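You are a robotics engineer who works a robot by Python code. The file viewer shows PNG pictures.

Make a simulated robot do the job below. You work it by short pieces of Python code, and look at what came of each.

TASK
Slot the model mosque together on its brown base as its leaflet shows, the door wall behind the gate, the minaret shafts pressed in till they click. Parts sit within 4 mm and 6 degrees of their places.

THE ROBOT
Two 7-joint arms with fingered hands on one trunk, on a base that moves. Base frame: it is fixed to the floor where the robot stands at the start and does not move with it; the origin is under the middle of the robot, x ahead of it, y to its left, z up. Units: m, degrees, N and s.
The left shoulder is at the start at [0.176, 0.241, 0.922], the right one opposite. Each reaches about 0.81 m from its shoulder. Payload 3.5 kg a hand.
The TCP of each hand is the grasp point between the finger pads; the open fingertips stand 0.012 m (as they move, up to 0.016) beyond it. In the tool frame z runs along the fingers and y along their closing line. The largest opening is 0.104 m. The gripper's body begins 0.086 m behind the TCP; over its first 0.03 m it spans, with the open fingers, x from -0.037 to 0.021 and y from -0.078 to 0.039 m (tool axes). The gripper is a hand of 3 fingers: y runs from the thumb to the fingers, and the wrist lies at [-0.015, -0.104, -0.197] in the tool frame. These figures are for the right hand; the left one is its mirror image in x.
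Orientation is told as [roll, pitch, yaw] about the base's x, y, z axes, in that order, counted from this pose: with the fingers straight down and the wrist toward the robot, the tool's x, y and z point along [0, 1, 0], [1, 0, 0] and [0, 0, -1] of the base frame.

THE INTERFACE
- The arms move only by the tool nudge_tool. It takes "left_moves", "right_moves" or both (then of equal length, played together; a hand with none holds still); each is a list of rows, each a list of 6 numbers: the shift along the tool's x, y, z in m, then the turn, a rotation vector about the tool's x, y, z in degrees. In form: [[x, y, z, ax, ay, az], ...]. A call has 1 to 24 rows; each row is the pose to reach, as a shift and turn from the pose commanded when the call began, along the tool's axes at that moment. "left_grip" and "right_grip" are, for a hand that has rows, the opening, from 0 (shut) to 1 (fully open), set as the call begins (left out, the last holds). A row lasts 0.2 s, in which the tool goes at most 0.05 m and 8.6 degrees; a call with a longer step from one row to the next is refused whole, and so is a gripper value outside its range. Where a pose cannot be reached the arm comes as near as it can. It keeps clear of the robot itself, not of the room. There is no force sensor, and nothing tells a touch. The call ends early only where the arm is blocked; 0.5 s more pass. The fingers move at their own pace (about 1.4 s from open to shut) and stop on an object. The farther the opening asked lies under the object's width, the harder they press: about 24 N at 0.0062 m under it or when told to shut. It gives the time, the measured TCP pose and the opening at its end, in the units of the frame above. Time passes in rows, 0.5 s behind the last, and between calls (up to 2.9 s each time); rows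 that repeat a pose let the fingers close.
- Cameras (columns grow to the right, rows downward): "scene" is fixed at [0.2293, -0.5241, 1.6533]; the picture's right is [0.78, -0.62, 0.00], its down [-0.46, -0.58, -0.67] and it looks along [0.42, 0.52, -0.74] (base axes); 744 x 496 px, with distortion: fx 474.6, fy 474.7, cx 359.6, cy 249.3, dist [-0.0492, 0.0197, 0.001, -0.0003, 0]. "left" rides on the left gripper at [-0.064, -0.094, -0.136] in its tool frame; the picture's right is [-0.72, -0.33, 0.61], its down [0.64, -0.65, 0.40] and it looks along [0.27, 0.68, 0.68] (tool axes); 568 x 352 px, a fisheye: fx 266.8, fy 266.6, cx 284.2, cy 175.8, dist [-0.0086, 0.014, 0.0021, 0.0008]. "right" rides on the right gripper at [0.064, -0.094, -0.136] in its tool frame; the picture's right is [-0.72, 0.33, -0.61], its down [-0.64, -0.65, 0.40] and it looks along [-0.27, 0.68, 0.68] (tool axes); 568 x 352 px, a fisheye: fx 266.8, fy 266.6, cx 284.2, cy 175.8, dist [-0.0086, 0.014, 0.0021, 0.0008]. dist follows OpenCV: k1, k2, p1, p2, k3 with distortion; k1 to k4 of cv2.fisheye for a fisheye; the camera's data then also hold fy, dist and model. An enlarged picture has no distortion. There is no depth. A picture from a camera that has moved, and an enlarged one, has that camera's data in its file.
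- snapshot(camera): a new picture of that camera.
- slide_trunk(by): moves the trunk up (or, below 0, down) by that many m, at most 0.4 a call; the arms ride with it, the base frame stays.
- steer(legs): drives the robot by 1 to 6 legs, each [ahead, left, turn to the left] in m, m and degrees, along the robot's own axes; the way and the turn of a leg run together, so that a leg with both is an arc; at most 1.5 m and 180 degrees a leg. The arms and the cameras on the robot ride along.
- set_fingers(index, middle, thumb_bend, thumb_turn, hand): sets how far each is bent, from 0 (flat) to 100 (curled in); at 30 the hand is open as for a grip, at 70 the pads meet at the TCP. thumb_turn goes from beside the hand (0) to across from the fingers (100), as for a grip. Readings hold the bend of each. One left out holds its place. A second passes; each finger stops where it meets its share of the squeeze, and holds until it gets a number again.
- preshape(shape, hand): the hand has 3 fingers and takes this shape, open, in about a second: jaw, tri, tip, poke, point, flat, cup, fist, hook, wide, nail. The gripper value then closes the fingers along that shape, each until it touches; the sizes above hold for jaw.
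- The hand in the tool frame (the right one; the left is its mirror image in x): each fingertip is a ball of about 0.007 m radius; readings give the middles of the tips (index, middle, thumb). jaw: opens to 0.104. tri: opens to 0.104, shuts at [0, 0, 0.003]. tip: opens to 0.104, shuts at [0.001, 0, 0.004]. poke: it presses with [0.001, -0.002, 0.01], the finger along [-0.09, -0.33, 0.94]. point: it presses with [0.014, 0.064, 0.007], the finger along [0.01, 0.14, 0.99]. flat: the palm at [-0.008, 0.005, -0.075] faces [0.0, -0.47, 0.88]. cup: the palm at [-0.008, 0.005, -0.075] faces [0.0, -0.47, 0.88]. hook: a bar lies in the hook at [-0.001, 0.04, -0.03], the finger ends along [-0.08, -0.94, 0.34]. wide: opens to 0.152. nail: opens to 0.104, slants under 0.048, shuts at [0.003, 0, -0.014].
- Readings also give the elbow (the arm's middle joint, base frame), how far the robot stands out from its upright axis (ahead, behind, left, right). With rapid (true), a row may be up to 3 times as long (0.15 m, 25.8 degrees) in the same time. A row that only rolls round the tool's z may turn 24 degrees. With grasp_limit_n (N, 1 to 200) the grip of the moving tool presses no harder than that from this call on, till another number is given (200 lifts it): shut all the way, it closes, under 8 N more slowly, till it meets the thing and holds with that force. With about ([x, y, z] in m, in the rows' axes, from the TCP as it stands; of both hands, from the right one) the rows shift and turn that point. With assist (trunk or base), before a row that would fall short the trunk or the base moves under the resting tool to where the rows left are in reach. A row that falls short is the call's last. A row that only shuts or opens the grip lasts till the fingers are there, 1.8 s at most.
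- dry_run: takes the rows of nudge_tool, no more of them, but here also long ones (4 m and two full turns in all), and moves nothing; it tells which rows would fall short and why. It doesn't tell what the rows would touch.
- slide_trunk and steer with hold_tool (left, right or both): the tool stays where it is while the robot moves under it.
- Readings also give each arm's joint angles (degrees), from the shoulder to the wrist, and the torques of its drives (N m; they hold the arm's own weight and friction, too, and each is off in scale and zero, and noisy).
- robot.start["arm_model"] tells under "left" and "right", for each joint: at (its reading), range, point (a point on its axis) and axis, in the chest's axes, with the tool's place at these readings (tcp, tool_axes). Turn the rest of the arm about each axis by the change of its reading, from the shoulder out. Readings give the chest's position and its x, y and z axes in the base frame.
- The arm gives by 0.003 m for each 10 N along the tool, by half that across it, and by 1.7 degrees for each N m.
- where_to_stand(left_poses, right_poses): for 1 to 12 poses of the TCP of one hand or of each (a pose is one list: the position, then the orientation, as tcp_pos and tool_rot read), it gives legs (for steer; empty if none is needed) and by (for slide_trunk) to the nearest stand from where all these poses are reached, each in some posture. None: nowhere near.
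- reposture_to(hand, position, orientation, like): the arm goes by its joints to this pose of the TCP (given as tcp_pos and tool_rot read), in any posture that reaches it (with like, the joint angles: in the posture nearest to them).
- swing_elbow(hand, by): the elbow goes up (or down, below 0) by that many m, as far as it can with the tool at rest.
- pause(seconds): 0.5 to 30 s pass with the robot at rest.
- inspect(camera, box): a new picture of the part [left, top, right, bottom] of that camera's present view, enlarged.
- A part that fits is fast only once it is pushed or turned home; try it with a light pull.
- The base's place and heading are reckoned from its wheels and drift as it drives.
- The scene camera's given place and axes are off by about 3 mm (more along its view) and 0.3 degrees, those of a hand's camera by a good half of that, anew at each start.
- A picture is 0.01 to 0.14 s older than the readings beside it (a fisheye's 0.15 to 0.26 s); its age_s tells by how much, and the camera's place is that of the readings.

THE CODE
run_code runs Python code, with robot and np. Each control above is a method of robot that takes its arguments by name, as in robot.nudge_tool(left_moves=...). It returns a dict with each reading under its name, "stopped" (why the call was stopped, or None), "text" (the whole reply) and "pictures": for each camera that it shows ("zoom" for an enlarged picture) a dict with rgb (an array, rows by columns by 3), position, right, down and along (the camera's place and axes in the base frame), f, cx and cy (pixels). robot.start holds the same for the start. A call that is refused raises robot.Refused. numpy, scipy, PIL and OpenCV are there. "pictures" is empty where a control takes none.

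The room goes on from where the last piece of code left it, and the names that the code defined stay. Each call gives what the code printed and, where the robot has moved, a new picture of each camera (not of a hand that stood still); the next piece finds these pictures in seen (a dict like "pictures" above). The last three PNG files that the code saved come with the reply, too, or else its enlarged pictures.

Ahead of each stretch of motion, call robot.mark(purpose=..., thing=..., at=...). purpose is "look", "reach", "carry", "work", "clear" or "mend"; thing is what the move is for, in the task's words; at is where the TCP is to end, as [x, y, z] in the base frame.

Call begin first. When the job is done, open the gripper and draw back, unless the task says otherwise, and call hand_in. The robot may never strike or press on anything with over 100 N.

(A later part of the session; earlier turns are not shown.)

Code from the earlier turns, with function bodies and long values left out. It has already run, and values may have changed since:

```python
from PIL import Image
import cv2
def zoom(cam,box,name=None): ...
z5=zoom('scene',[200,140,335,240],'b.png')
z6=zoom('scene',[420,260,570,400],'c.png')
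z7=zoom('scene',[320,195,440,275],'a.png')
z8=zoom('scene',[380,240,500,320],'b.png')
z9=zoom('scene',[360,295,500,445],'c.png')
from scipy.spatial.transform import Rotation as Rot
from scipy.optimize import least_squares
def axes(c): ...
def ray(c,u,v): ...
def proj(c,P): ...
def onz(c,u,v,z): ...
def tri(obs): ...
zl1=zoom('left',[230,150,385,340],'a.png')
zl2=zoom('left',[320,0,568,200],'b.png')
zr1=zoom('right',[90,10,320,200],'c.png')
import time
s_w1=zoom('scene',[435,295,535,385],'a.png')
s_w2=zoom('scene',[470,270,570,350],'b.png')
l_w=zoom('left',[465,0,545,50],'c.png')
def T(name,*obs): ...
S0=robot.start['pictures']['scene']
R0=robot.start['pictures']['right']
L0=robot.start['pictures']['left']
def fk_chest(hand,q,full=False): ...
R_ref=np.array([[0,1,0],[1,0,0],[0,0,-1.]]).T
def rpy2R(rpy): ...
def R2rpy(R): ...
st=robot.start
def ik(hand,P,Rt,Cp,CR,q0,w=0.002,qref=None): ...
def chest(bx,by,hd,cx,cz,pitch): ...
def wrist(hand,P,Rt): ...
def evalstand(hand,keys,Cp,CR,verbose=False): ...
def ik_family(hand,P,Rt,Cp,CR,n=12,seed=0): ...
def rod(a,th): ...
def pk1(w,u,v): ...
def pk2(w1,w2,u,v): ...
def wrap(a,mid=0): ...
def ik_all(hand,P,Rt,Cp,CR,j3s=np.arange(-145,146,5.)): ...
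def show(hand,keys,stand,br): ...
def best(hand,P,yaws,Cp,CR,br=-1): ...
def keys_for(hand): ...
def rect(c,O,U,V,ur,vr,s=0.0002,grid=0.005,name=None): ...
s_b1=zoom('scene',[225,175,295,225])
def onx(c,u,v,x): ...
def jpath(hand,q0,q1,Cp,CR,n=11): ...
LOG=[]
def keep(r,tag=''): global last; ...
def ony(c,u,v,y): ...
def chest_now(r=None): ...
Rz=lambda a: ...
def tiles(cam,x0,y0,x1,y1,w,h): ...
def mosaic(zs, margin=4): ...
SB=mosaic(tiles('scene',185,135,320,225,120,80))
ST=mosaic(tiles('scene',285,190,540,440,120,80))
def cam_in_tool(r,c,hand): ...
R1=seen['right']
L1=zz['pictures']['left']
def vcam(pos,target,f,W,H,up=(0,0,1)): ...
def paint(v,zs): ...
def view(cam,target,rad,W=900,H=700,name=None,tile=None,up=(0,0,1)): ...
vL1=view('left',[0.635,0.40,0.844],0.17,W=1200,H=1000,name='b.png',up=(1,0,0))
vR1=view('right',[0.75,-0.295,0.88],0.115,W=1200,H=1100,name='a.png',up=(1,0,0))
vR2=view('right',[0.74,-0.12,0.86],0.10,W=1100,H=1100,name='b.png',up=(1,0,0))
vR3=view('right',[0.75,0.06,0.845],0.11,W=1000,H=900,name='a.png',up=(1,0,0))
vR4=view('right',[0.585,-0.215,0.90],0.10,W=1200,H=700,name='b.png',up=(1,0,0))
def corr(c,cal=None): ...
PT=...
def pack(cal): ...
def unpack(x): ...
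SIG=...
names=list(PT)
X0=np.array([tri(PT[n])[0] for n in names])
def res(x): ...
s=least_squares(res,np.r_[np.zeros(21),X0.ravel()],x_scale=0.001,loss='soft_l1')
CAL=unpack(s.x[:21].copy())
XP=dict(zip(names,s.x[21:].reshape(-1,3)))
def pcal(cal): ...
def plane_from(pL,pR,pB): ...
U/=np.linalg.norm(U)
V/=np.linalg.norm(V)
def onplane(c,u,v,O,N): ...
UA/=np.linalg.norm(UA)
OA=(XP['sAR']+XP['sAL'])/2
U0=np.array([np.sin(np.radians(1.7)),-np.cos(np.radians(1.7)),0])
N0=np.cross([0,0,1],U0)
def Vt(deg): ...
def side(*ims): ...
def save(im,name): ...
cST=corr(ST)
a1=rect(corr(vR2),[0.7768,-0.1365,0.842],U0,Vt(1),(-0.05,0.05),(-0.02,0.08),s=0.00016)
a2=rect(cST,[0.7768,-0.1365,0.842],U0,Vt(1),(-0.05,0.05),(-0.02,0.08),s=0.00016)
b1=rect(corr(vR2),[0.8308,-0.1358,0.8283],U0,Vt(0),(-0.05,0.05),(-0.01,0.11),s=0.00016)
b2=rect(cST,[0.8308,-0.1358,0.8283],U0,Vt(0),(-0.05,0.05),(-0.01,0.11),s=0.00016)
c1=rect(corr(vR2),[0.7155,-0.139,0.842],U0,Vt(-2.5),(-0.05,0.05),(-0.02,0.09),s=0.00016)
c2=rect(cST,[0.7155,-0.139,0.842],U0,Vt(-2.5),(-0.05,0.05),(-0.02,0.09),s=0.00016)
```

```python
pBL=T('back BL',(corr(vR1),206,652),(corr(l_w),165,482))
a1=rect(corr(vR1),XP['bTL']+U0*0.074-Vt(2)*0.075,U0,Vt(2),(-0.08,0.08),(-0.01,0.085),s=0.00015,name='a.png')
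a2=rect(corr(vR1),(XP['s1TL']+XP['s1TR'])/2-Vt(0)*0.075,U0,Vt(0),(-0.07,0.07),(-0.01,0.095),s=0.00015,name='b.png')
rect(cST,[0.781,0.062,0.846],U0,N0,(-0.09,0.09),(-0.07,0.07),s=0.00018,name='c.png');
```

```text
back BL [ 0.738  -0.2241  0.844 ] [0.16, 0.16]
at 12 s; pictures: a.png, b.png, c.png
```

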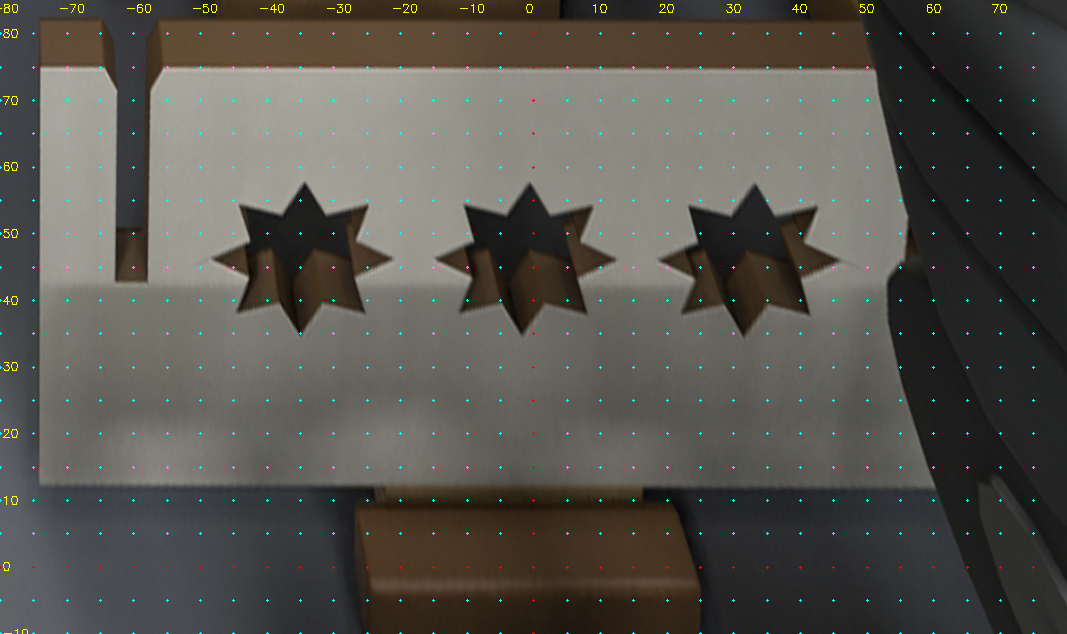

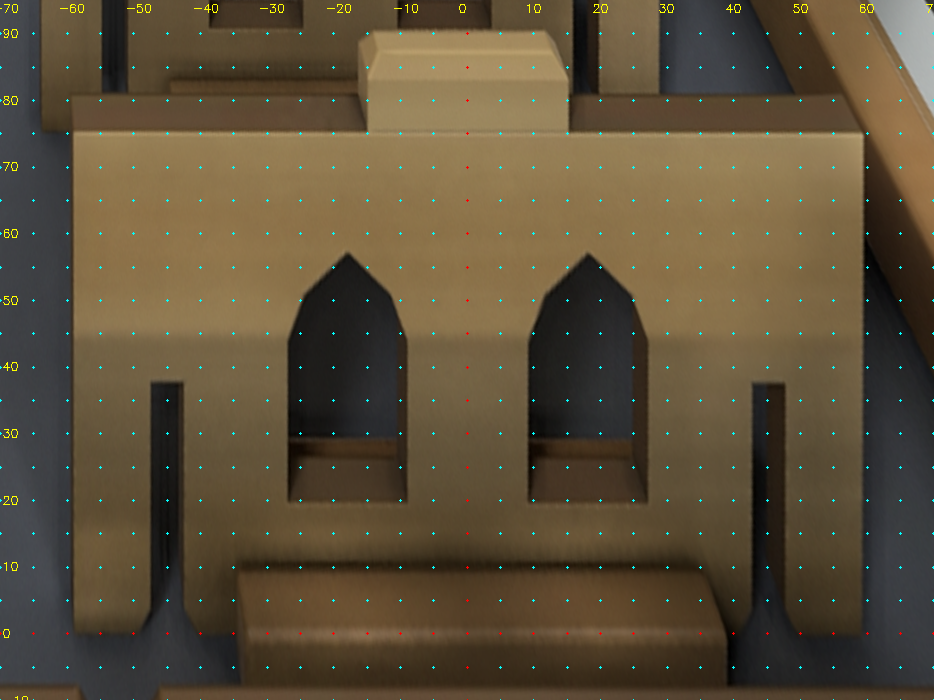

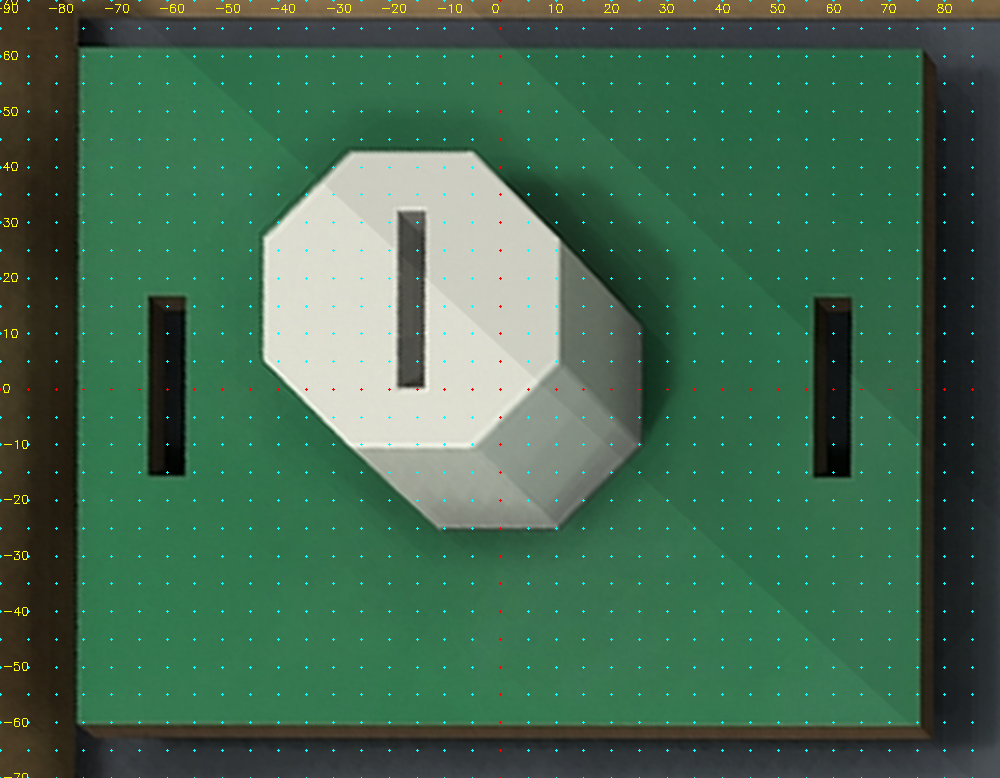

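```python
from scipy.ndimage import map_coordinates, gaussian_filter1d
def mirror(h):  # half outline (u>=0) from bottom to top -> closed loop
    h=[tuple(p) for p in h];return h+[(-u,w) for u,w in h[::-1] if u!=0]
def arch(c,hw,z0,z1,hw2,z2,z3): return [(c+hw,z0),(c+hw,z1),(c+hw2,z2),(c,z3),(c-hw2,z2),(c-hw,z1),(c-hw,z0)]
def star(c,z,R,r): return [(c+(R if i%2==0 else r)*np.cos(i*np.pi/8),z+(R if i%2==0 else r)*np.sin(i*np.pi/8)) for i in range(16)]
wall_out=mirror([(20,0),(74,0),(74,75),(64.4,75),(62.4,71),(62.4,37.3),(57.6,37.3),(57.6,71),(55.6,75)])
side_out=mirror([(40.6,0),(42.6,4),(42.6,37.7),(47.4,37.7),(47.4,4),(49.4,0),(59,0),(59,75),(15,75),(15,82.5)])
domeh=[(26,0),(36,8.5),(40,20),(38,32),(30,45),(6,64)]
MODELS=dict(
 back=dict(loops=[wall_out]+[star(c,41,13.5,7.4) for c in (-34,0,34)],skip=lambda a,b:abs(a[0])==20 and abs(b[0])==20,extra=[((20,0),(20,-9)),((-20,0),(-20,-9))]),
 door=dict(loops=[wall_out,arch(0,14,6,40,10.1,50.5,60.5),arch(34,9,20,43.5,6.5,50.3,57),arch(-34,9,20,43.5,6.5,50.3,57)],skip=lambda a,b:abs(a[0])==20 and abs(b[0])==20,extra=[((20,0),(20,-9)),((-20,0),(-20,-9))]),
 side=dict(loops=[side_out,arch(18,9,20,43.5,6.5,50.3,57),arch(-18,9,20,43.5,6.5,50.3,57)],skip=lambda a,b:a[1]>80 and b[1]>80),
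 domeA=dict(loops=[mirror([(15,0)]+domeh+[(4.4,64),(2.4,60),(2.4,28.8)]),star(21,23,7.3,4),star(-21,23,7.3,4)],skip=lambda a,b:abs(a[0])==15 and abs(b[0])==15,extra=[((15,0),(15,-9)),((-15,0),(-15,-9))]),
 domeB=dict(loops=[mirror([(2.4,29.2),(2.4,4),(4.4,0)]+domeh+[(2.5,64),(2.5,72)]),star(21,23,7.3,4),star(-21,23,7.3,4)],skip=lambda a,b:a[1]>70 and b[1]>70),
 gate=dict(loops=[mirror([(0,47.5),(12.3,36),(17,23),(17,0),(32,0),(32,25.5),(23,50),(0,72)])],skip=lambda a,b:False,extra=[((s*u,0),(s*u,-9)) for s in (1,-1) for u in (18,30)]),
)
def segs_plate(m,camo,far=True):
    t=0.002;sx=-1 if camo[0]<0 else 1;S=[]
    for li,L in enumerate(m['loops']):
        L=np.array(L,float);area=np.sum(L[:,0]*np.roll(L[:,1],-1)-np.roll(L[:,0],-1)*L[:,1])
        for a,b in zip(L,np.roll(L,-1,0)):
            if m['skip'](a,b): continue
            S.append(([sx*t,a[0]/1000,a[1]/1000],[sx*t,b[0]/1000,b[1]/1000]))
            if far and li==0:
                n=np.array([b[1]-a[1],a[0]-b[0]])*np.sign(area);n/=np.linalg.norm(n);mid=(a+b)/2000
                dv=camo-[0,mid[0],mid[1]];dv/=np.linalg.norm(dv)
                if n@dv[1:]>0.25 and np.linalg.norm(a-b)>8 and not (abs(a[0]-b[0])<1e-6 and abs(a[0])<63 and abs(a[0]) not in (59,32)): S.append(([-sx*t,a[0]/1000,a[1]/1000],[-sx*t,b[0]/1000,b[1]/1000]))
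    for a,b in m.get('extra',[]): S.append(([sx*t,a[0]/1000,a[1]/1000],[sx*t,b[0]/1000,b[1]/1000]))
    return np.array(S)
def loop3(P): P=np.array(P,float)/1000;return [(a,b) for a,b in zip(P,np.roll(P,-1,0))]
def rect3(cx,cy,hx,hy,z): return loop3([(cx-hx,cy-hy,z),(cx+hx,cy-hy,z),(cx+hx,cy+hy,z),(cx-hx,cy+hy,z)])
def circ3(cx,cy,r,z,n=12): return loop3([(cx+r*np.cos(a),cy+r*np.sin(a),z) for a in np.arange(n)*2*np.pi/n])
def segs_base(camo):
    S=rect3(0,0,100,135,0)+rect3(45,0,2.4,20.4,0)+rect3(-45,0,2.4,20.4,0)+rect3(-82,24,2.4,6.4,0)+rect3(-82,-24,2.4,6.4,0)
    for sx in (1,-1):
        for sy in (1,-1): S+=circ3(74*sx,110*sy,6.5,0)
    return np.array(S)
def segs_roof(camo):
    R8=26/np.cos(np.pi/8)
    return np.array(rect3(0,0,61,76,0)+rect3(0,60,16,3.25,0)+rect3(0,-60,16,3.25,0)+rect3(0,0,15.4,2.4,22)+loop3([(R8*np.cos(a),R8*np.sin(a),22) for a in (np.arange(8)+.5)*np.pi/4]))
def get_segs(model,camo):
    if callable(model): return model(camo)
    if model in MODELS: return segs_plate(MODELS[model],camo)
    return globals()['segs_'+model](camo)
def mkpose(p,rpy): return np.array(p,float),Rot.from_euler('xyz',rpy,degrees=True).as_matrix()
def ppose(T_): return np.round(T_[0]*1000,2),np.round(Rot.from_matrix(T_[1]).as_euler('xyz',degrees=True),2)
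def measure(c,model,T_,R=5,step=6,thr=4,keepf=None):
    p,Rm=T_;camo=Rm.T@(c['position']-p);S=get_segs(model,camo);img=c['rgb'];H,W=img.shape[:2]
    Ps=[];Ts=[]
    for a,b in S:
        pa,pb=proj(c,[p+Rm@a,p+Rm@b]);L=np.linalg.norm(pb-pa)
        if L<5: continue
        n=max(1,int((L-6)/step))
        for s in (np.arange(n)+.5)/n:
            s=(3+s*(L-6))/L if L>8 else .5
            Ps.append(a+(b-a)*s);Ts.append((pb-pa)/L)
    Ps=np.array(Ps);Ts=np.array(Ts);q=proj(c,p+Ps@Rm.T);N=np.stack([-Ts[:,1],Ts[:,0]],1)
    ok=(q[:,0]>R+4)&(q[:,0]<W-R-4)&(q[:,1]>R+4)&(q[:,1]<H-R-4)
    if keepf is not None: ok&=keepf(Ps,q)
    Ps,Ts,q,N=Ps[ok],Ts[ok],q[ok],N[ok]
    if len(Ps)==0: return Ps,q,N
    ds=np.arange(-R-2,R+2.01,0.5);prof=0;blk=0
    for tt in (-2,-1,0,1,2):
        xy=q[:,None]+ds[None,:,None]*N[:,None]+tt*Ts[:,None]
        pr=np.stack([map_coordinates(img[...,k],[xy[...,1],xy[...,0]],order=1,output=np.float32) for k in range(3)],-1);prof=prof+pr/5;blk=blk+(pr.sum(-1)==0).sum(1)
    g=np.linalg.norm(gaussian_filter1d(prof,1.6,axis=1,order=1),axis=2)*2
    sc=g*np.exp(-0.5*(ds/(R*0.8))**2);ismax=np.zeros_like(g,bool);ismax[:,1:-1]=(g[:,1:-1]>=g[:,:-2])&(g[:,1:-1]>g[:,2:]);sc[~ismax]=0;sc[:,:4]=0;sc[:,-4:]=0
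    i=sc.argmax(1);k=np.arange(len(i));ok=(sc[k,i]>0)&(g[k,i]>thr)&(blk==0);i=np.clip(i,1,len(ds)-2)
    a,b,cc=g[k,i-1],g[k,i],g[k,i+1];d=ds[i]+0.25*(a-cc)/np.minimum(a-2*b+cc,-1e-6)
    return Ps[ok],(q+d[:,None]*N)[ok],N[ok]
def upd(T_,x): return T_[0]+x[:3],Rot.from_rotvec(x[3:]).as_matrix()@T_[1]
def fit(model,T0,views,Rs=(10,6,3,2),sig=None,keepf=None,verbose=True,thr=4):
    cs=[corr(v) if 'cam' in v else v for v in views];T_=T0
    sig=np.r_[[.01]*3,[np.radians(5)]*3] if sig is None else np.r_[np.array(sig[:3])/1000,np.radians(sig[3:])]
    x=np.zeros(6)
    for R in Rs:
        M=[measure(c,model,T_,R,keepf=keepf,thr=thr) for c in cs]
        def f(x):
            p,Rm=upd(T0,x);return np.concatenate([np.sum((proj(c,p+P@Rm.T)-q)*N,1) for c,(P,q,N) in zip(cs,M) if len(P)]+[3*x/sig])
        s=least_squares(f,x,x_scale=0.001,loss='cauchy',f_scale=max(0.6,R/4));x=s.x;T_=upd(T0,x)
    if verbose:
        k=0;o=[]
        for P,q,N in M:
            r=s.fun[k:k+len(P)];k+=len(P);o.append((len(P),int((abs(r)<1).sum()),round(float(np.median(abs(r))),2) if len(r) else None))
        print(model if isinstance(model,str) else 'fit',*ppose(T_),o)
    return T_
def overlay(v,items,name=None,crop=None,scale=1):
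    c=corr(v) if 'cam' in v else v;im=c['rgb'].copy()
    if scale!=1: im=cv2.resize(im,None,fx=scale,fy=scale,interpolation=cv2.INTER_CUBIC)
    allp=[]
    for it in items:
        model,(p,Rm)=it[:2];col=it[2] if len(it)>2 else (255,0,0)
        for a,b in get_segs(model,Rm.T@(c['position']-p)):
            q=(proj(c,[p+Rm@a,p+Rm@b])+.5)*scale-.5;allp+=list(q)
            cv2.line(im,tuple(np.round(q[0]*16).astype(int).tolist()),tuple(np.round(q[1]*16).astype(int).tolist()),col,1,cv2.LINE_AA,4)
    if crop:
        a=np.array(allp);x0,y0=np.maximum(a.min(0)-crop,0).astype(int);x1,y1=(a.max(0)+crop).astype(int);im=im[y0:y1,x0:x1]
    if name: save(im,name)
    return im
def from_front(pL,half,top,lean,yaw=1.7):
    Rm=Rot.from_euler('xyz',[0,lean,yaw],degrees=True).as_matrix();return pL-Rm@[-0.002,half,top],Rm
OBJ={}
OBJ['door']=fit('door',from_front(XP['dTL'],0.074,0.075,2),[vR1,ST],Rs=(5,3,2))
OBJ['back']=fit('back',from_front(XP['bTL'],0.074,0.075,-1.9),[vR1,ST],Rs=(5,3,2))
OBJ['s1']=fit('side',from_front(XP['s1TL'],0.059,0.075,0),[vR1,ST],Rs=(5,3,2))
OBJ['s2']=fit('side',from_front(XP['s2TL'],0.059,0.075,0),[vR1,ST],Rs=(5,3,2))
OBJ['domeA']=fit('domeA',mkpose([0.7788,-0.1365,0.8438],[0,1,1.7]),[vR2,ST],Rs=(5,3,2))
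OBJ['domeB']=fit('domeB',mkpose([0.8328,-0.1358,0.8303],[0,0,1.7]),[vR2,ST],Rs=(5,3,2))
OBJ['gate']=fit('gate',mkpose([0.7175,-0.139,0.8435],[0,-2.5,1.7]),[vR2,ST],Rs=(5,3,2))
OBJ['roof']=fit('roof',mkpose([0.781,0.062,0.846],[0,0,1.7]),[vR3,ST],Rs=(8,5,3,2))
OBJ['base']=fit('base',mkpose((XP['hA']+XP['hB']+XP['hC']+XP['hD'])/4,[0,0,18.2]),[vL1,SB],Rs=(8,5,3,2))
overlay(vR1,[('door',OBJ['door']),('back',OBJ['back']),('side',OBJ['s1']),('side',OBJ['s2'])],'a.png')
overlay(vL1,[('base',OBJ['base'])],'b.png');
```

```text
door [ 693.17 -299.26  843.3 ] [0.   1.94 1.64] [(487, 385, 0.27), (394, 301, 0.55)]
back [ 742.   -297.98  843.79] [-0.05 -2.1   1.6 ] [(481, 325, 0.22), (348, 242, 0.7)]
side [ 792.7  -296.54  828.91] [0.03 0.37 1.67] [(423, 310, 0.32), (216, 209, 0.28)]
side [ 842.95 -295.19  829.25] [0.01 0.24 1.61] [(419, 388, 0.19), (217, 192, 0.57)]
domeA [ 778.15 -137.    845.22] [-0.6   0.7   1.31] [(262, 211, 0.35), (139, 123, 0.4)]
domeB [ 833.17 -135.5   829.38] [-0.61  0.97  1.23] [(203, 184, 0.33), (124, 101, 0.55)]
gate [ 717.41 -138.95  843.95] [-0.3  -2.63  1.34] [(211, 188, 0.2), (120, 102, 0.38)]
roof [783.02  63.8  843.94] [ 0.09 -0.33  1.62] [(553, 549, 0.16), (318, 309, 0.31)]
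base [645.29 390.1  843.  ] [-0.53 -0.17 17.92] [(544, 425, 0.28), (323, 288, 0.3)]
at 12 s; pictures: a.png, b.png
```

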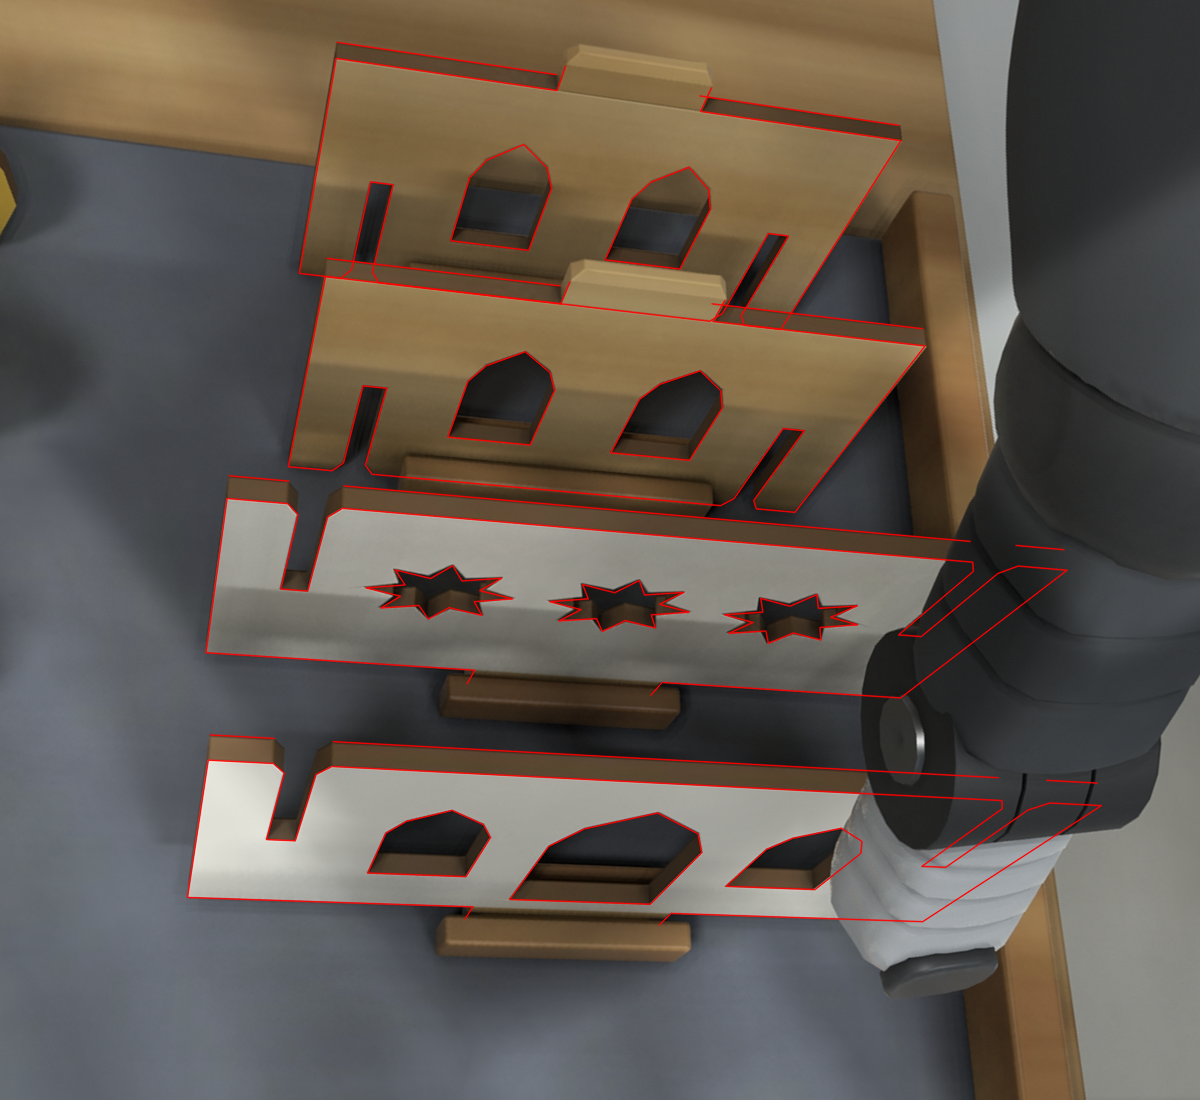

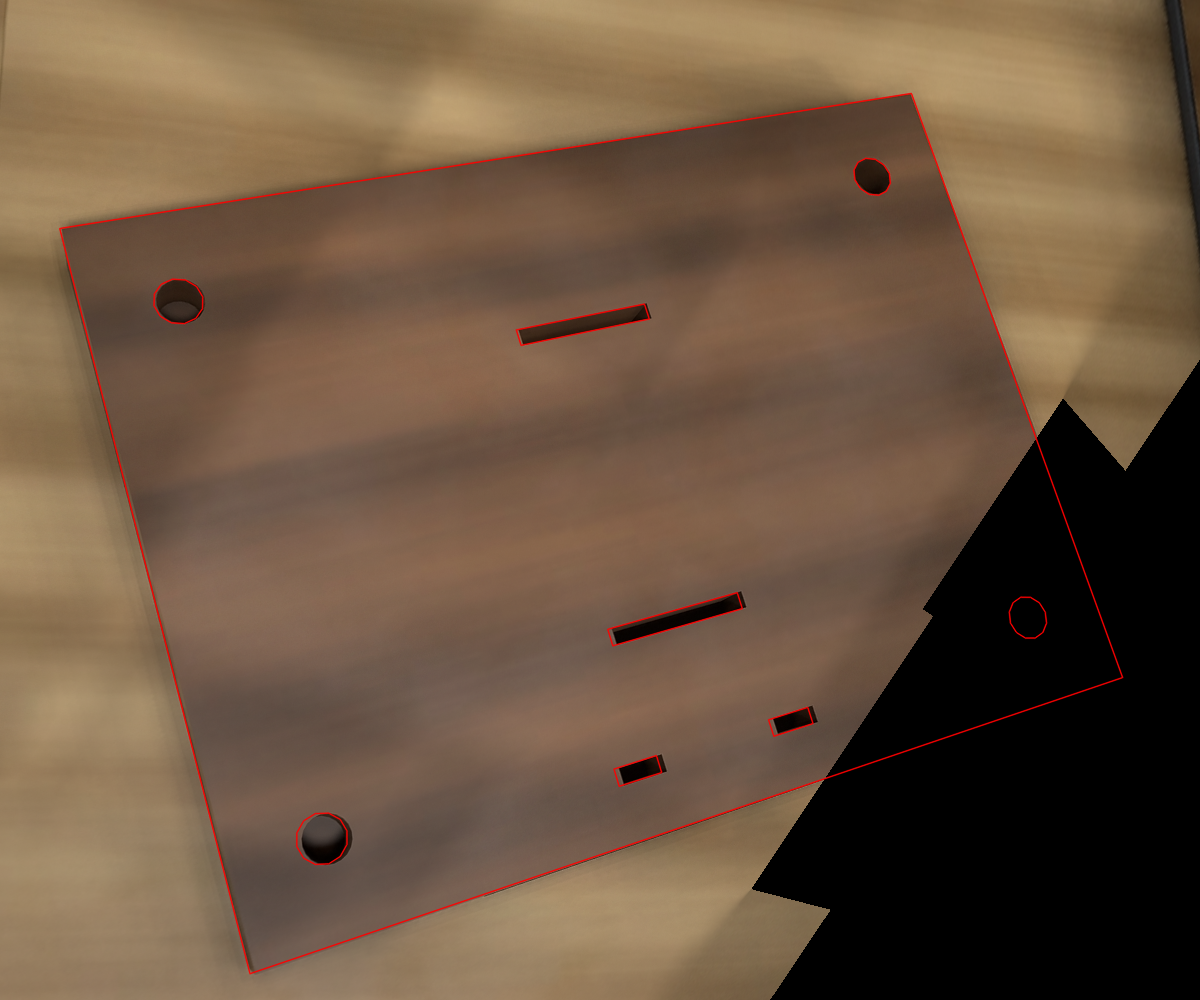

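```python
HT=0.0019
import inspect as _insp
def segs_plate(m,camo,far=True):
    t=HT;sx=-1 if camo[0]<0 else 1;S=[]
    for li,L in enumerate(m['loops']):
        L=np.array(L,float);area=np.sum(L[:,0]*np.roll(L[:,1],-1)-np.roll(L[:,0],-1)*L[:,1])
        for a,b in zip(L,np.roll(L,-1,0)):
            if m['skip'](a,b): continue
            S.append(([sx*t,a[0]/1000,a[1]/1000],[sx*t,b[0]/1000,b[1]/1000]))
            if far and li==0:
                n=np.array([b[1]-a[1],a[0]-b[0]])*np.sign(area);n/=np.linalg.norm(n);mid=(a+b)/2000
                dv=camo-[0,mid[0],mid[1]];dv/=np.linalg.norm(dv)
                if n@dv[1:]>0.25 and np.linalg.norm(a-b)>8 and not (abs(a[0]-b[0])<1e-6 and abs(a[0])<63 and abs(a[0]) not in (59,32)): S.append(([-sx*t,a[0]/1000,a[1]/1000],[-sx*t,b[0]/1000,b[1]/1000]))
    for a,b in m.get('extra',[]): S.append(([sx*t,a[0]/1000,a[1]/1000],[sx*t,b[0]/1000,b[1]/1000]))
    return np.array(S)
MODEL_OF=dict(door='door',back='back',s1='side',s2='side',domeA='domeA',domeB='domeB',gate='gate',roof='roof',base='base')
VIEWS=[(vR1,['door','back','s1','s2']),(vR2,['domeA','domeB','gate']),(vR3,['roof']),(vL1,['base']),(SB,['base']),(ST,['door','back','s1','s2','domeA','domeB','gate','roof']),(zl1,['base']),(zr1,['roof']),(l_w,['door'])]
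LEVEL={'base':(0.02,0.02),'roof':(0.05,0.05),'door':(0.05,5),'back':(0.05,5),'s1':(0.05,5),'s2':(0.05,5),'domeA':(0.05,5),'domeB':(0.05,5),'gate':(0.05,5)}
def globalfit(Rs=(4,3,2),wt=0.25,extra=None,viewsig=None):
    global CAL
    from scipy.sparse import lil_matrix
    names=sorted({n for v,ns in VIEWS for n in ns})
    for R in Rs:
        M=[]
        for vi,(v,ns) in enumerate(VIEWS):
            c=corr(v)
            for n in ns:
                m=measure(c,MODEL_OF[n],OBJ[n],R,step=12,keepf=v.get('keepf'))
                if len(m[0]): M.append((vi,n)+m)
        def parts(x):
            cal=unpack(x[:21]);Ts={n:upd(OBJ[n],x[21+6*i:27+6*i]) for i,n in enumerate(names)};cs=[corr(v,cal) for v,ns in VIEWS]
            return cal,Ts,[np.sum((proj(cs[vi],Ts[n][0]+P@Ts[n][1].T)-q)*N,1) for vi,n,P,q,N in M]
        fs=max(0.6,R/4)
        def f(x):
            cal,Ts,rs=parts(x);r=np.concatenate(rs);r=np.sign(r)*fs*np.sqrt(np.log1p((r/fs)**2))*wt/0.4
            pr=[x[:21]/SIG,x[21:]/0.02]
            for n in names:
                if n in LEVEL: pr.append(Rot.from_matrix(Ts[n][1]).as_euler('xyz',degrees=True)[:2]/LEVEL[n])
            if extra: pr.append(extra(cal,Ts))
            return np.concatenate([r]+pr)
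        s=least_squares(f,np.r_[pack(CAL),np.zeros(6*len(names))],x_scale=0.001,max_nfev=12)
        cal,Ts,rs=parts(s.x);CAL={k:v.copy() for k,v in cal.items()};OBJ.update(Ts)
    pcal(CAL);cov=np.linalg.inv(s.jac.T@s.jac);sd=np.sqrt(np.diag(cov));print('sd');pcal(unpack(sd[:21]))
    for i,n in enumerate(names): print(n,*ppose(OBJ[n]),np.round(sd[21+6*i:24+6*i]*1000,2),[(vi,len(r),round(float(np.median(abs(r))),2)) for (vi,nn,*_),r in zip(M,rs) if nn==n])
OBJ['base']=mkpose((XP['hA']+XP['hB']+XP['hC']+XP['hD'])/4,[0,0,18.2])
t0=time.time();globalfit(Rs=(4,3,2,2));print(time.time()-t0)
overlay(vL1,[('base',OBJ['base'])],'b.png');
```

```text
scene [1.22 1.79 0.23] [0.215 0.13  0.149]
left [ 2.11 -0.12 -0.96] [-0.127 -0.003 -0.13 ]
right [-0.25 -1.86 -0.66] [ 0.02   0.076 -0.24 ]
F0 [3.27 2.98] [0.153]
sd
scene [1.39 1.28 1.17] [0.04  0.069 0.077]
left [1.13 1.24 1.15] [0.092 0.07  0.073]
right [1.12 1.15 1.12] [0.069 0.057 0.064]
F0 [0.6  0.75] [0.059]
back [ 741.08 -296.94  843.61] [-0.01 -1.69  1.63] [1.18 1.15 1.17] [(0, 231, 0.13), (5, 183, 0.57)]
base [644.32 388.4  843.61] [-0.    0.   18.19] [1.19 1.13 1.12] [(3, 304, 0.35), (4, 232, 0.08), (6, 94, 0.16)]
domeA [ 776.9  -135.82  845.72] [-0.01  0.9   1.4 ] [1.13 1.18 1.29] [(1, 133, 0.52), (5, 83, 0.43)]
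domeB [ 831.55 -134.54  829.98] [-0.01  1.06  1.39] [1.15 1.21 1.28] [(1, 110, 0.43), (5, 79, 0.34)]
door [ 692.12 -298.33  843.6 ] [-0.01  2.32  1.6 ] [1.18 1.13 1.15] [(0, 239, 0.15), (5, 198, 0.4), (8, 129, 0.18)]
gate [ 716.42 -137.87  844.13] [-0.01 -2.31  1.32] [1.12 1.16 1.27] [(1, 102, 0.43), (5, 58, 0.32)]
roof [782.03  64.65 843.89] [ 0.02 -0.01  1.62] [1.07 1.17 1.16] [(2, 272, 0.13), (5, 157, 0.09), (7, 57, 1.58)]
s1 [ 791.28 -295.53  829.57] [0.   0.59 1.68] [1.18 1.17 1.17] [(0, 209, 0.35), (5, 109, 0.16)]
s2 [ 841.3  -294.13  829.71] [0.   0.58 1.65] [1.18 1.2  1.17] [(0, 205, 0.3), (5, 105, 0.26)]
16.658355712890625
at 12 s; pictures: b.png
```

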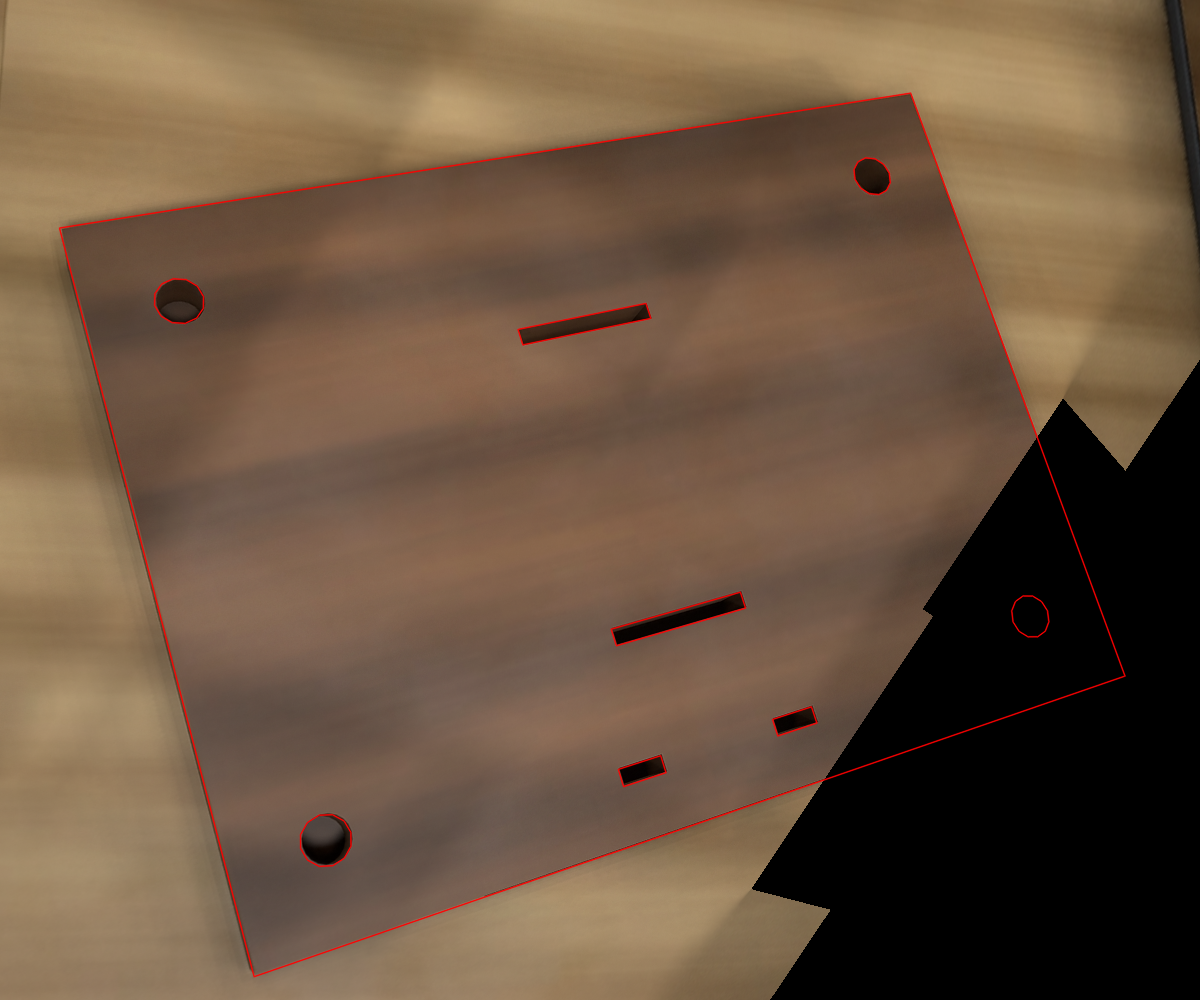

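```python
from scipy.spatial.transform import Slerp
from scipy.interpolate import CubicSpline
MSAMP={'left':[],'right':[]}
def add_mount(r,c,hand): MSAMP[hand].append(cam_in_tool(r,c,hand))
add_mount(st,R0,'right');add_mount(st,L0,'left');add_mount(LOG[1][1],R1,'right');add_mount(LOG[1][1],L1,'left')
add_mount(last,vR1['raw'],'right');add_mount(last,vL1['raw'],'left')
def mount(hand):
    s=[(p*[1 if h==hand else -1,1,1],Rm if h==hand else np.diag([-1,1,1.])@Rm@np.diag([-1,1,1.])) for h in MSAMP for p,Rm in MSAMP[h]]
    return np.mean([p for p,_ in s],0),Rot.from_matrix([Rm for _,Rm in s]).mean().as_matrix()
for h in MSAMP: print(h,[np.round(p*1000,1) for p,_ in MSAMP[h]])
print(mount('right'))
MOUNT={h:mount(h) for h in MSAMP}
def tool_from_cam(c,hand):
    mp,mR=MOUNT[hand];R=Rot.from_matrix(axes(c).T@mR.T).as_matrix();return np.array(c['position'])-R@mp,R
def tool_now(hand):
    c=robot.snapshot(camera=hand)['pictures'][hand];return tool_from_cam(c,hand)
def pt(T_): return np.round(T_[0]*1000,1),np.round(R2rpy(T_[1]),2)
def smooth_path(T0,wps,vmax=0.045,wmax=7.5,blend=0.03,acc=0.014,n=None,vend=None):
    """wps: (P,R[,speed]) ; rounded corners, eased ends; returns poses for the rows"""
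    Ps=[T0[0]]+[np.array(w[0],float) for w in wps];Rs=[T0[1]]+[w[1] for w in wps];vs=[(w[2] if len(w)>2 else vmax) for w in wps]
    L=[max(np.linalg.norm(Ps[i+1]-Ps[i]),np.degrees(Rot.from_matrix(Rs[i].T@Rs[i+1]).magnitude())*vmax/wmax,1e-6) for i in range(len(wps))]
    S=np.r_[0,np.cumsum(L)];sl=Slerp(S,Rot.from_matrix(Rs));Ps=np.array(Ps)
    s=np.linspace(0,S[-1],2001);P=np.stack([np.interp(s,S,Ps[:,k]) for k in range(3)],1)
    for i in range(1,len(wps)):
        b=min(blend,L[i-1]/2,L[i]/2);m=abs(s-S[i])<b;t=((s[m]-S[i]+b)/(2*b))[:,None]
        A=Ps[i]+(Ps[i-1]-Ps[i])*b/L[i-1];B=Ps[i]+(Ps[i+1]-Ps[i])*b/L[i];P[m]=(1-t)**2*A+2*t*(1-t)*Ps[i]+t**2*B
    v=np.array(vs)[np.clip(np.searchsorted(S,s,side='right')-1,0,len(vs)-1)].astype(float);ds=s[1]-s[0]
    v[0]=min(v[0],0.004);v[-1]=min(v[-1],0.002 if vend is None else vend)
    for i in range(1,len(v)): v[i]=min(v[i],np.sqrt(v[i-1]**2+2*acc*ds))
    for i in range(len(v)-2,-1,-1): v[i]=min(v[i],np.sqrt(v[i+1]**2+2*acc*ds))
    t=np.r_[0,np.cumsum(ds*2/(v[1:]+v[:-1]))];N=n or max(1,int(np.ceil(t[-1])))
    sk=np.clip(np.interp(np.arange(1,N+1)*t[-1]/N,t,s),0,S[-1])
    return [(np.array([np.interp(x,s,P[:,k]) for k in range(3)]),sl(x).as_matrix()) for x in sk]
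def rows_of(T0,poses): return [[float(x) for x in np.r_[T0[1].T@(P-T0[0]),np.degrees(Rot.from_matrix(T0[1].T@R).as_rotvec())]] for P,R in poses]
def Rtool_for(Robj,flip=False): return Robj@R_ref
def objpt(name,p): return OBJ[name][0]+OBJ[name][1]@np.array(p,float)
Bc,BR=OBJ['base']
camL=objpt('base',[-0.06,0.35,0]);camL[2]=1.01
RL=rpy2R([0,-12,-55]);PL=camL-RL@MOUNT['left'][0];print('left park',PL,BR.T@(PL-Bc))
cl=dict(L0);cl['position']=camL;cl['right'],cl['down'],cl['along']=(RL@MOUNT['left'][1]).T
pts=[[sx*0.074,sy*0.11,z] for sx in(1,-1) for sy in (1,-1) for z in (0,0.16)]+[[0,0,0.2],[0.045,0,0],[-0.082,0,0]]
im=L0['rgb'].copy()
for q in proj(cl,[objpt('base',p) for p in pts]): cv2.circle(im,(int(q[0]),int(q[1])),3,(255,0,0),-1)
save(im,'a.png')
TR=tool_now('right');TL=tool_now('left');print(pt(TR),pt(TL))
G=objpt('back',[0,0,0.075-0.0075]);RG=Rtool_for(OBJ['back'][1]);print(G,R2rpy(RG))
pr=smooth_path(TR,[(G-RG[:,2]*0.05,RG),(G,RG,0.015)]);pl=smooth_path(TL,[(PL,RL)]);print(len(pr),len(pl))
n=max(len(pr),len(pl));pr=smooth_path(TR,[(G-RG[:,2]*0.05,RG),(G,RG,0.015)],n=n);pl=smooth_path(TL,[(PL,RL)],n=n)
print(robot.dry_run(left_moves=rows_of(TL,pl),right_moves=rows_of(TR,pr))['text'])
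```

```text
left [array([ -63.2,  -95.6, -136.6]), array([ -62.3,  -94.3, -137.8]), array([ -63.1,  -95. , -136.8])]
right [array([  64.3,  -95.7, -134.3]), array([  62.7,  -96.3, -136.2]), array([  63.8,  -96. , -135.3])]
(array([ 0.0632, -0.0955, -0.1362]), array([[-0.7198, -0.6406, -0.2677],
       [ 0.3264, -0.6525,  0.6839],
       [-0.6127,  0.4049,  0.6787]]))
left park [0.5997 0.6388 0.8967] [0.0357 0.2518 0.0531]
(array([ 706.3, -281. , 1039.2]), array([-0.09, -0.02,  2.07])) (array([ 606.4,  598.2, 1085. ]), array([-0.02,  0.1 , 15.08]))
[ 0.7391 -0.297   0.9111] [-0.0121 -1.6943  1.6308]
8 13
every row is in reach
left fingertips at the last pose, as now bent (base frame): [[0.627, 0.588, 0.906], [0.641, 0.597, 0.905], [0.566, 0.685, 0.883]]
right fingertips at the last pose, as now bent (base frame): [[0.796, -0.289, 0.911], [0.798, -0.306, 0.91], [0.679, -0.298, 0.908]]
at 12 s; pictures: scene, a.png
```

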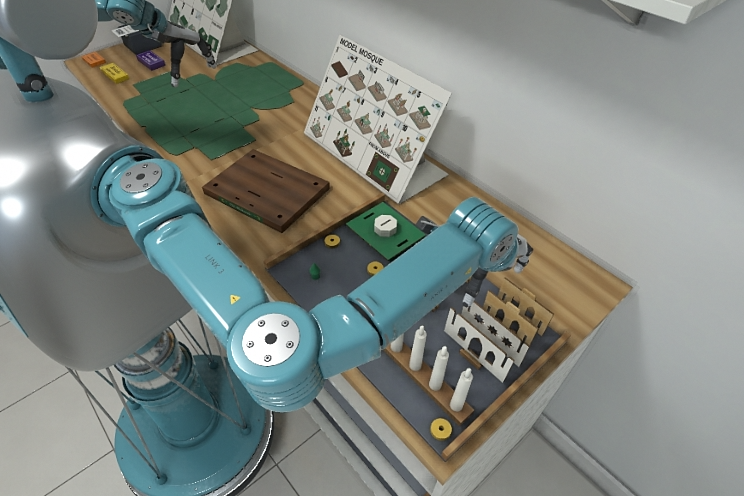

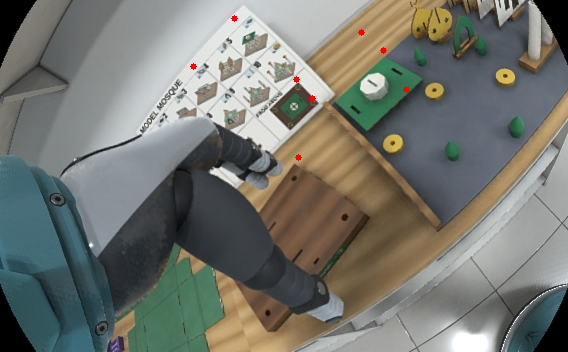

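```python
def mount(hand):
    s=MSAMP[hand];return np.mean([p for p,_ in s],0),Rot.from_matrix([Rm for _,Rm in s]).mean().as_matrix()
MOUNT={h:mount(h) for h in MSAMP}
camL=objpt('base',[-0.06,0.36,0]);camL[2]=1.02
RL=rpy2R([0,-19,-53]);PL=camL-RL@MOUNT['left'][0];print('left park',PL,BR.T@(PL-Bc))
cl=dict(L0);cl['position']=camL;cl['right'],cl['down'],cl['along']=(RL@MOUNT['left'][1]).T
print(np.round(proj(cl,[objpt('base',p) for p in pts])).tolist())
def go(right=None,left=None,rg=None,lg=None,tag='',hold=0,dry=False,lim=None,**kw):
    """right/left: lists of waypoints (P,R[,speed]) in the base frame"""
    T0={h:tool_now(h) for h,w in (('right',right),('left',left)) if w is not None};W={'right':right,'left':left}
    n=max(len(smooth_path(T0[h],W[h],**kw)) for h in T0);args={}
    for h in T0:
        p=smooth_path(T0[h],W[h],n=n,**kw);args[h+'_moves']=rows_of(T0[h],p+[p[-1]]*hold)
    d=robot.dry_run(**args)
    if dry or not d['text'].startswith('every row is in reach'):
        print('rows',n,d['text']);return None
    if rg is not None: args['right_grip']=float(rg)
    if lg is not None: args['left_grip']=float(lg)
    if lim is not None: args['grasp_limit_n']=lim
    r=keep(robot.nudge_tool(**args),tag)
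    for h in T0:
        c=robot.snapshot(camera=h)['pictures'][h];add_mount(r,c,h);Tn=tool_from_cam(c,h)
        print(h,'rows',n,'at',*pt(Tn),'err',np.round((Tn[0]-W[h][-1][0])*1000,1),np.round(np.degrees(Rot.from_matrix(Tn[1]@W[h][-1][1].T).as_rotvec()),2),'read',r[h+'_tcp_pos'],r[h+'_tool_rot'],'w',r[h+'_width'],'q',r[h+'_joint angles'])
    return r
```

```text
left park [0.606  0.6422 0.9213] [0.0428 0.253  0.0777]
[[330.0, 175.0], [233.0, 83.0], [329.0, 99.0], [270.0, 38.0], [435.0, 113.0], [347.0, -15.0], [392.0, 55.0], [335.0, -17.0], [274.0, -2.0], [344.0, 119.0], [414.0, 74.0]]
at 12 s; pictures: none, as the robot has not moved
```

```python
for cz,pi,ya,ro in [(1.02,-28,-50,0),(1.04,-26,-50,0),(1.04,-26,-55,0),(1.04,-30,-55,0),(1.04,-26,-50,15),(1.04,-26,-50,-15)]:
    camL=objpt('base',[-0.06,0.37,0]);camL[2]=cz
    RL=rpy2R([ro,pi,ya]);PL=camL-RL@MOUNT['left'][0]
    cl['position']=camL;cl['right'],cl['down'],cl['along']=(RL@MOUNT['left'][1]).T
    print(cz,pi,ya,ro,np.round(BR.T@(PL-Bc),3),np.round(proj(cl,[objpt('base',p) for p in pts])).astype(int).tolist())
print(proj(cl,[PL+RL@p for p in [(0,0,0.01),(0,0.03,-0.02),(0,0.045,-0.06)]]))
```

```text
1.02 -28 -50 0 [0.053 0.256 0.1  ] [[365, 194], [276, 99], [367, 120], [312, 57], [470, 135], [385, 7], [430, 78], [374, 5], [316, 18], [382, 140], [450, 96]]
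1.04 -26 -50 0 [0.052 0.258 0.115] [[368, 196], [282, 105], [367, 120], [313, 58], [471, 141], [393, 18], [429, 79], [376, 7], [320, 22], [383, 142], [450, 100]]
1.04 -26 -55 0 [0.042 0.249 0.115] [[354, 210], [266, 121], [350, 134], [295, 74], [454, 150], [374, 31], [411, 91], [357, 22], [302, 38], [367, 155], [433, 111]]
1.04 -30 -55 0 [0.044 0.244 0.125] [[365, 224], [278, 135], [363, 149], [308, 88], [466, 165], [387, 45], [424, 106], [370, 36], [315, 51], [379, 169], [445, 125]]
1.04 -26 -50 15 [0.08  0.279 0.134] [[414, 156], [312, 80], [398, 79], [331, 28], [506, 83], [401, -29], [452, 27], [382, -36], [329, -10], [418, 98], [478, 44]]
1.04 -26 -50 -15 [0.019 0.24  0.104] [[316, 229], [249, 124], [328, 155], [288, 84], [426, 191], [375, 60], [397, 126], [361, 48], [303, 51], [340, 178], [414, 149]]
[[304.0904 230.6932]
 [263.1183 184.9739]
 [215.2945 144.7431]]
at 12 s; pictures: none, as the robot has not moved
```

```python
camL=objpt('base',[-0.06,0.37,0]);camL[2]=1.04
RL=rpy2R([0,-27,-53]);PL=camL-RL@MOUNT['left'][0]
robot.mark(purpose='reach',thing='star wall (back wall)',at=[float(x) for x in G])
r=go(right=[(G-RG[:,2]*0.05,RG),(G,RG,0.015)],left=[(PL,RL)],rg=0.18,lg=0.0,tag='reach back')
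print(r['right_fingertips'],r['right_bend'])
```

```text
right rows 13 at [ 739.2 -297.8  911.8] [-0.11 -1.6   1.72] err [ 0.1 -0.9  0.7] [-0.1   0.1   0.09] read [0.7366, -0.2979, 0.9111] [0.0, -1.6, 1.7] w 0.0183 q [97.0, 100.5, -111.4, 82.5, 99.0, -30.6, -9.4]
left rows 13 at [609.4 640.5 963.2] [  0.03 -27.05 -52.98] err [-1.  -1.2  2.3] [-0.02 -0.06  0.03] read [0.61, 0.6418, 0.9623] [0.1, -27.1, -53.2] w 0.0208 q [75.1, 69.4, -84.7, 88.0, 151.5, -46.8, -87.0]
[[0.0066, 0.0156, 0.0044], [-0.0109, 0.0152, 0.004], [0.0, -0.017, 0.0037]] [63.0, 63.0, 63.0, 100.0]
at 16 s; pictures: scene, right, left
```

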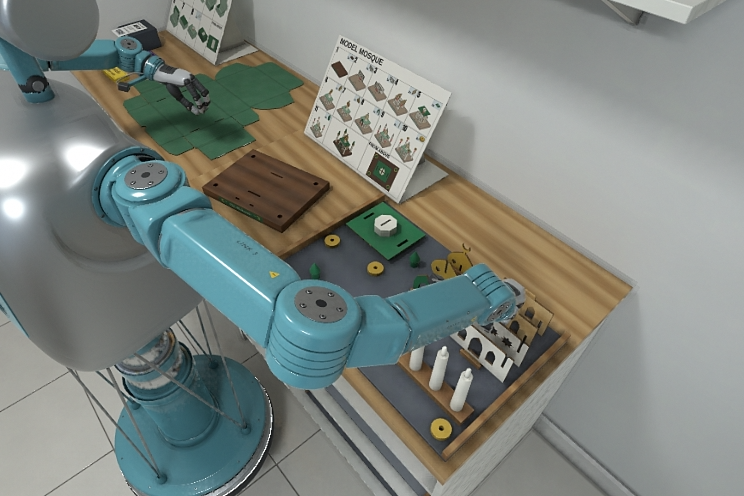

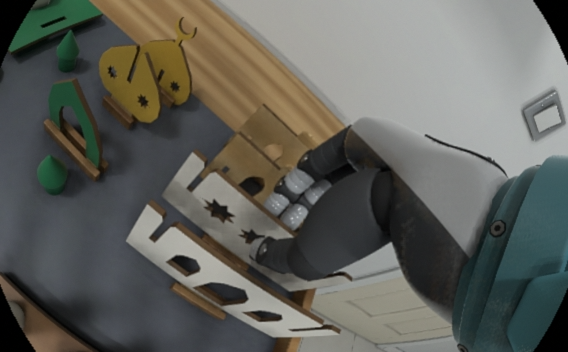

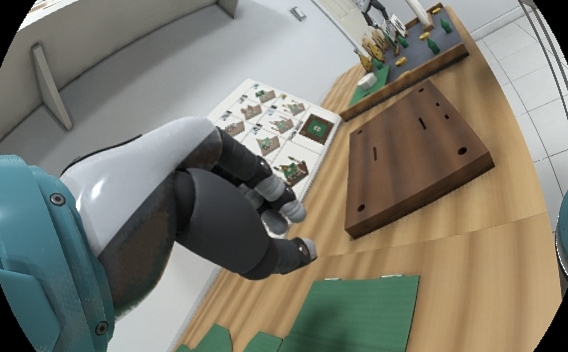

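```python
print(r['left_fingertips'],r['left_bend'])
vR5=view('right',G+[-0.01,0.01,-0.03],0.105,W=1200,H=900,name='a.png',up=(1,0,0))
vL2=view('left',Bc,0.16,W=1200,H=800,name='b.png')
vR6=view('right',[0.765,-0.136,0.87],0.08,W=900,H=1100,up=(1,0,0))
vL3=view('left',[0.74,-0.25,0.93],0.16,W=700,H=600,name='c.png')
```

```text
[[-0.0058, 0.0143, 0.0041], [0.0103, 0.0159, 0.004], [-0.0009, -0.0226, 0.0031]] [64.0, 63.0, 60.0, 100.0]
at 16 s; pictures: a.png, b.png, c.png
```

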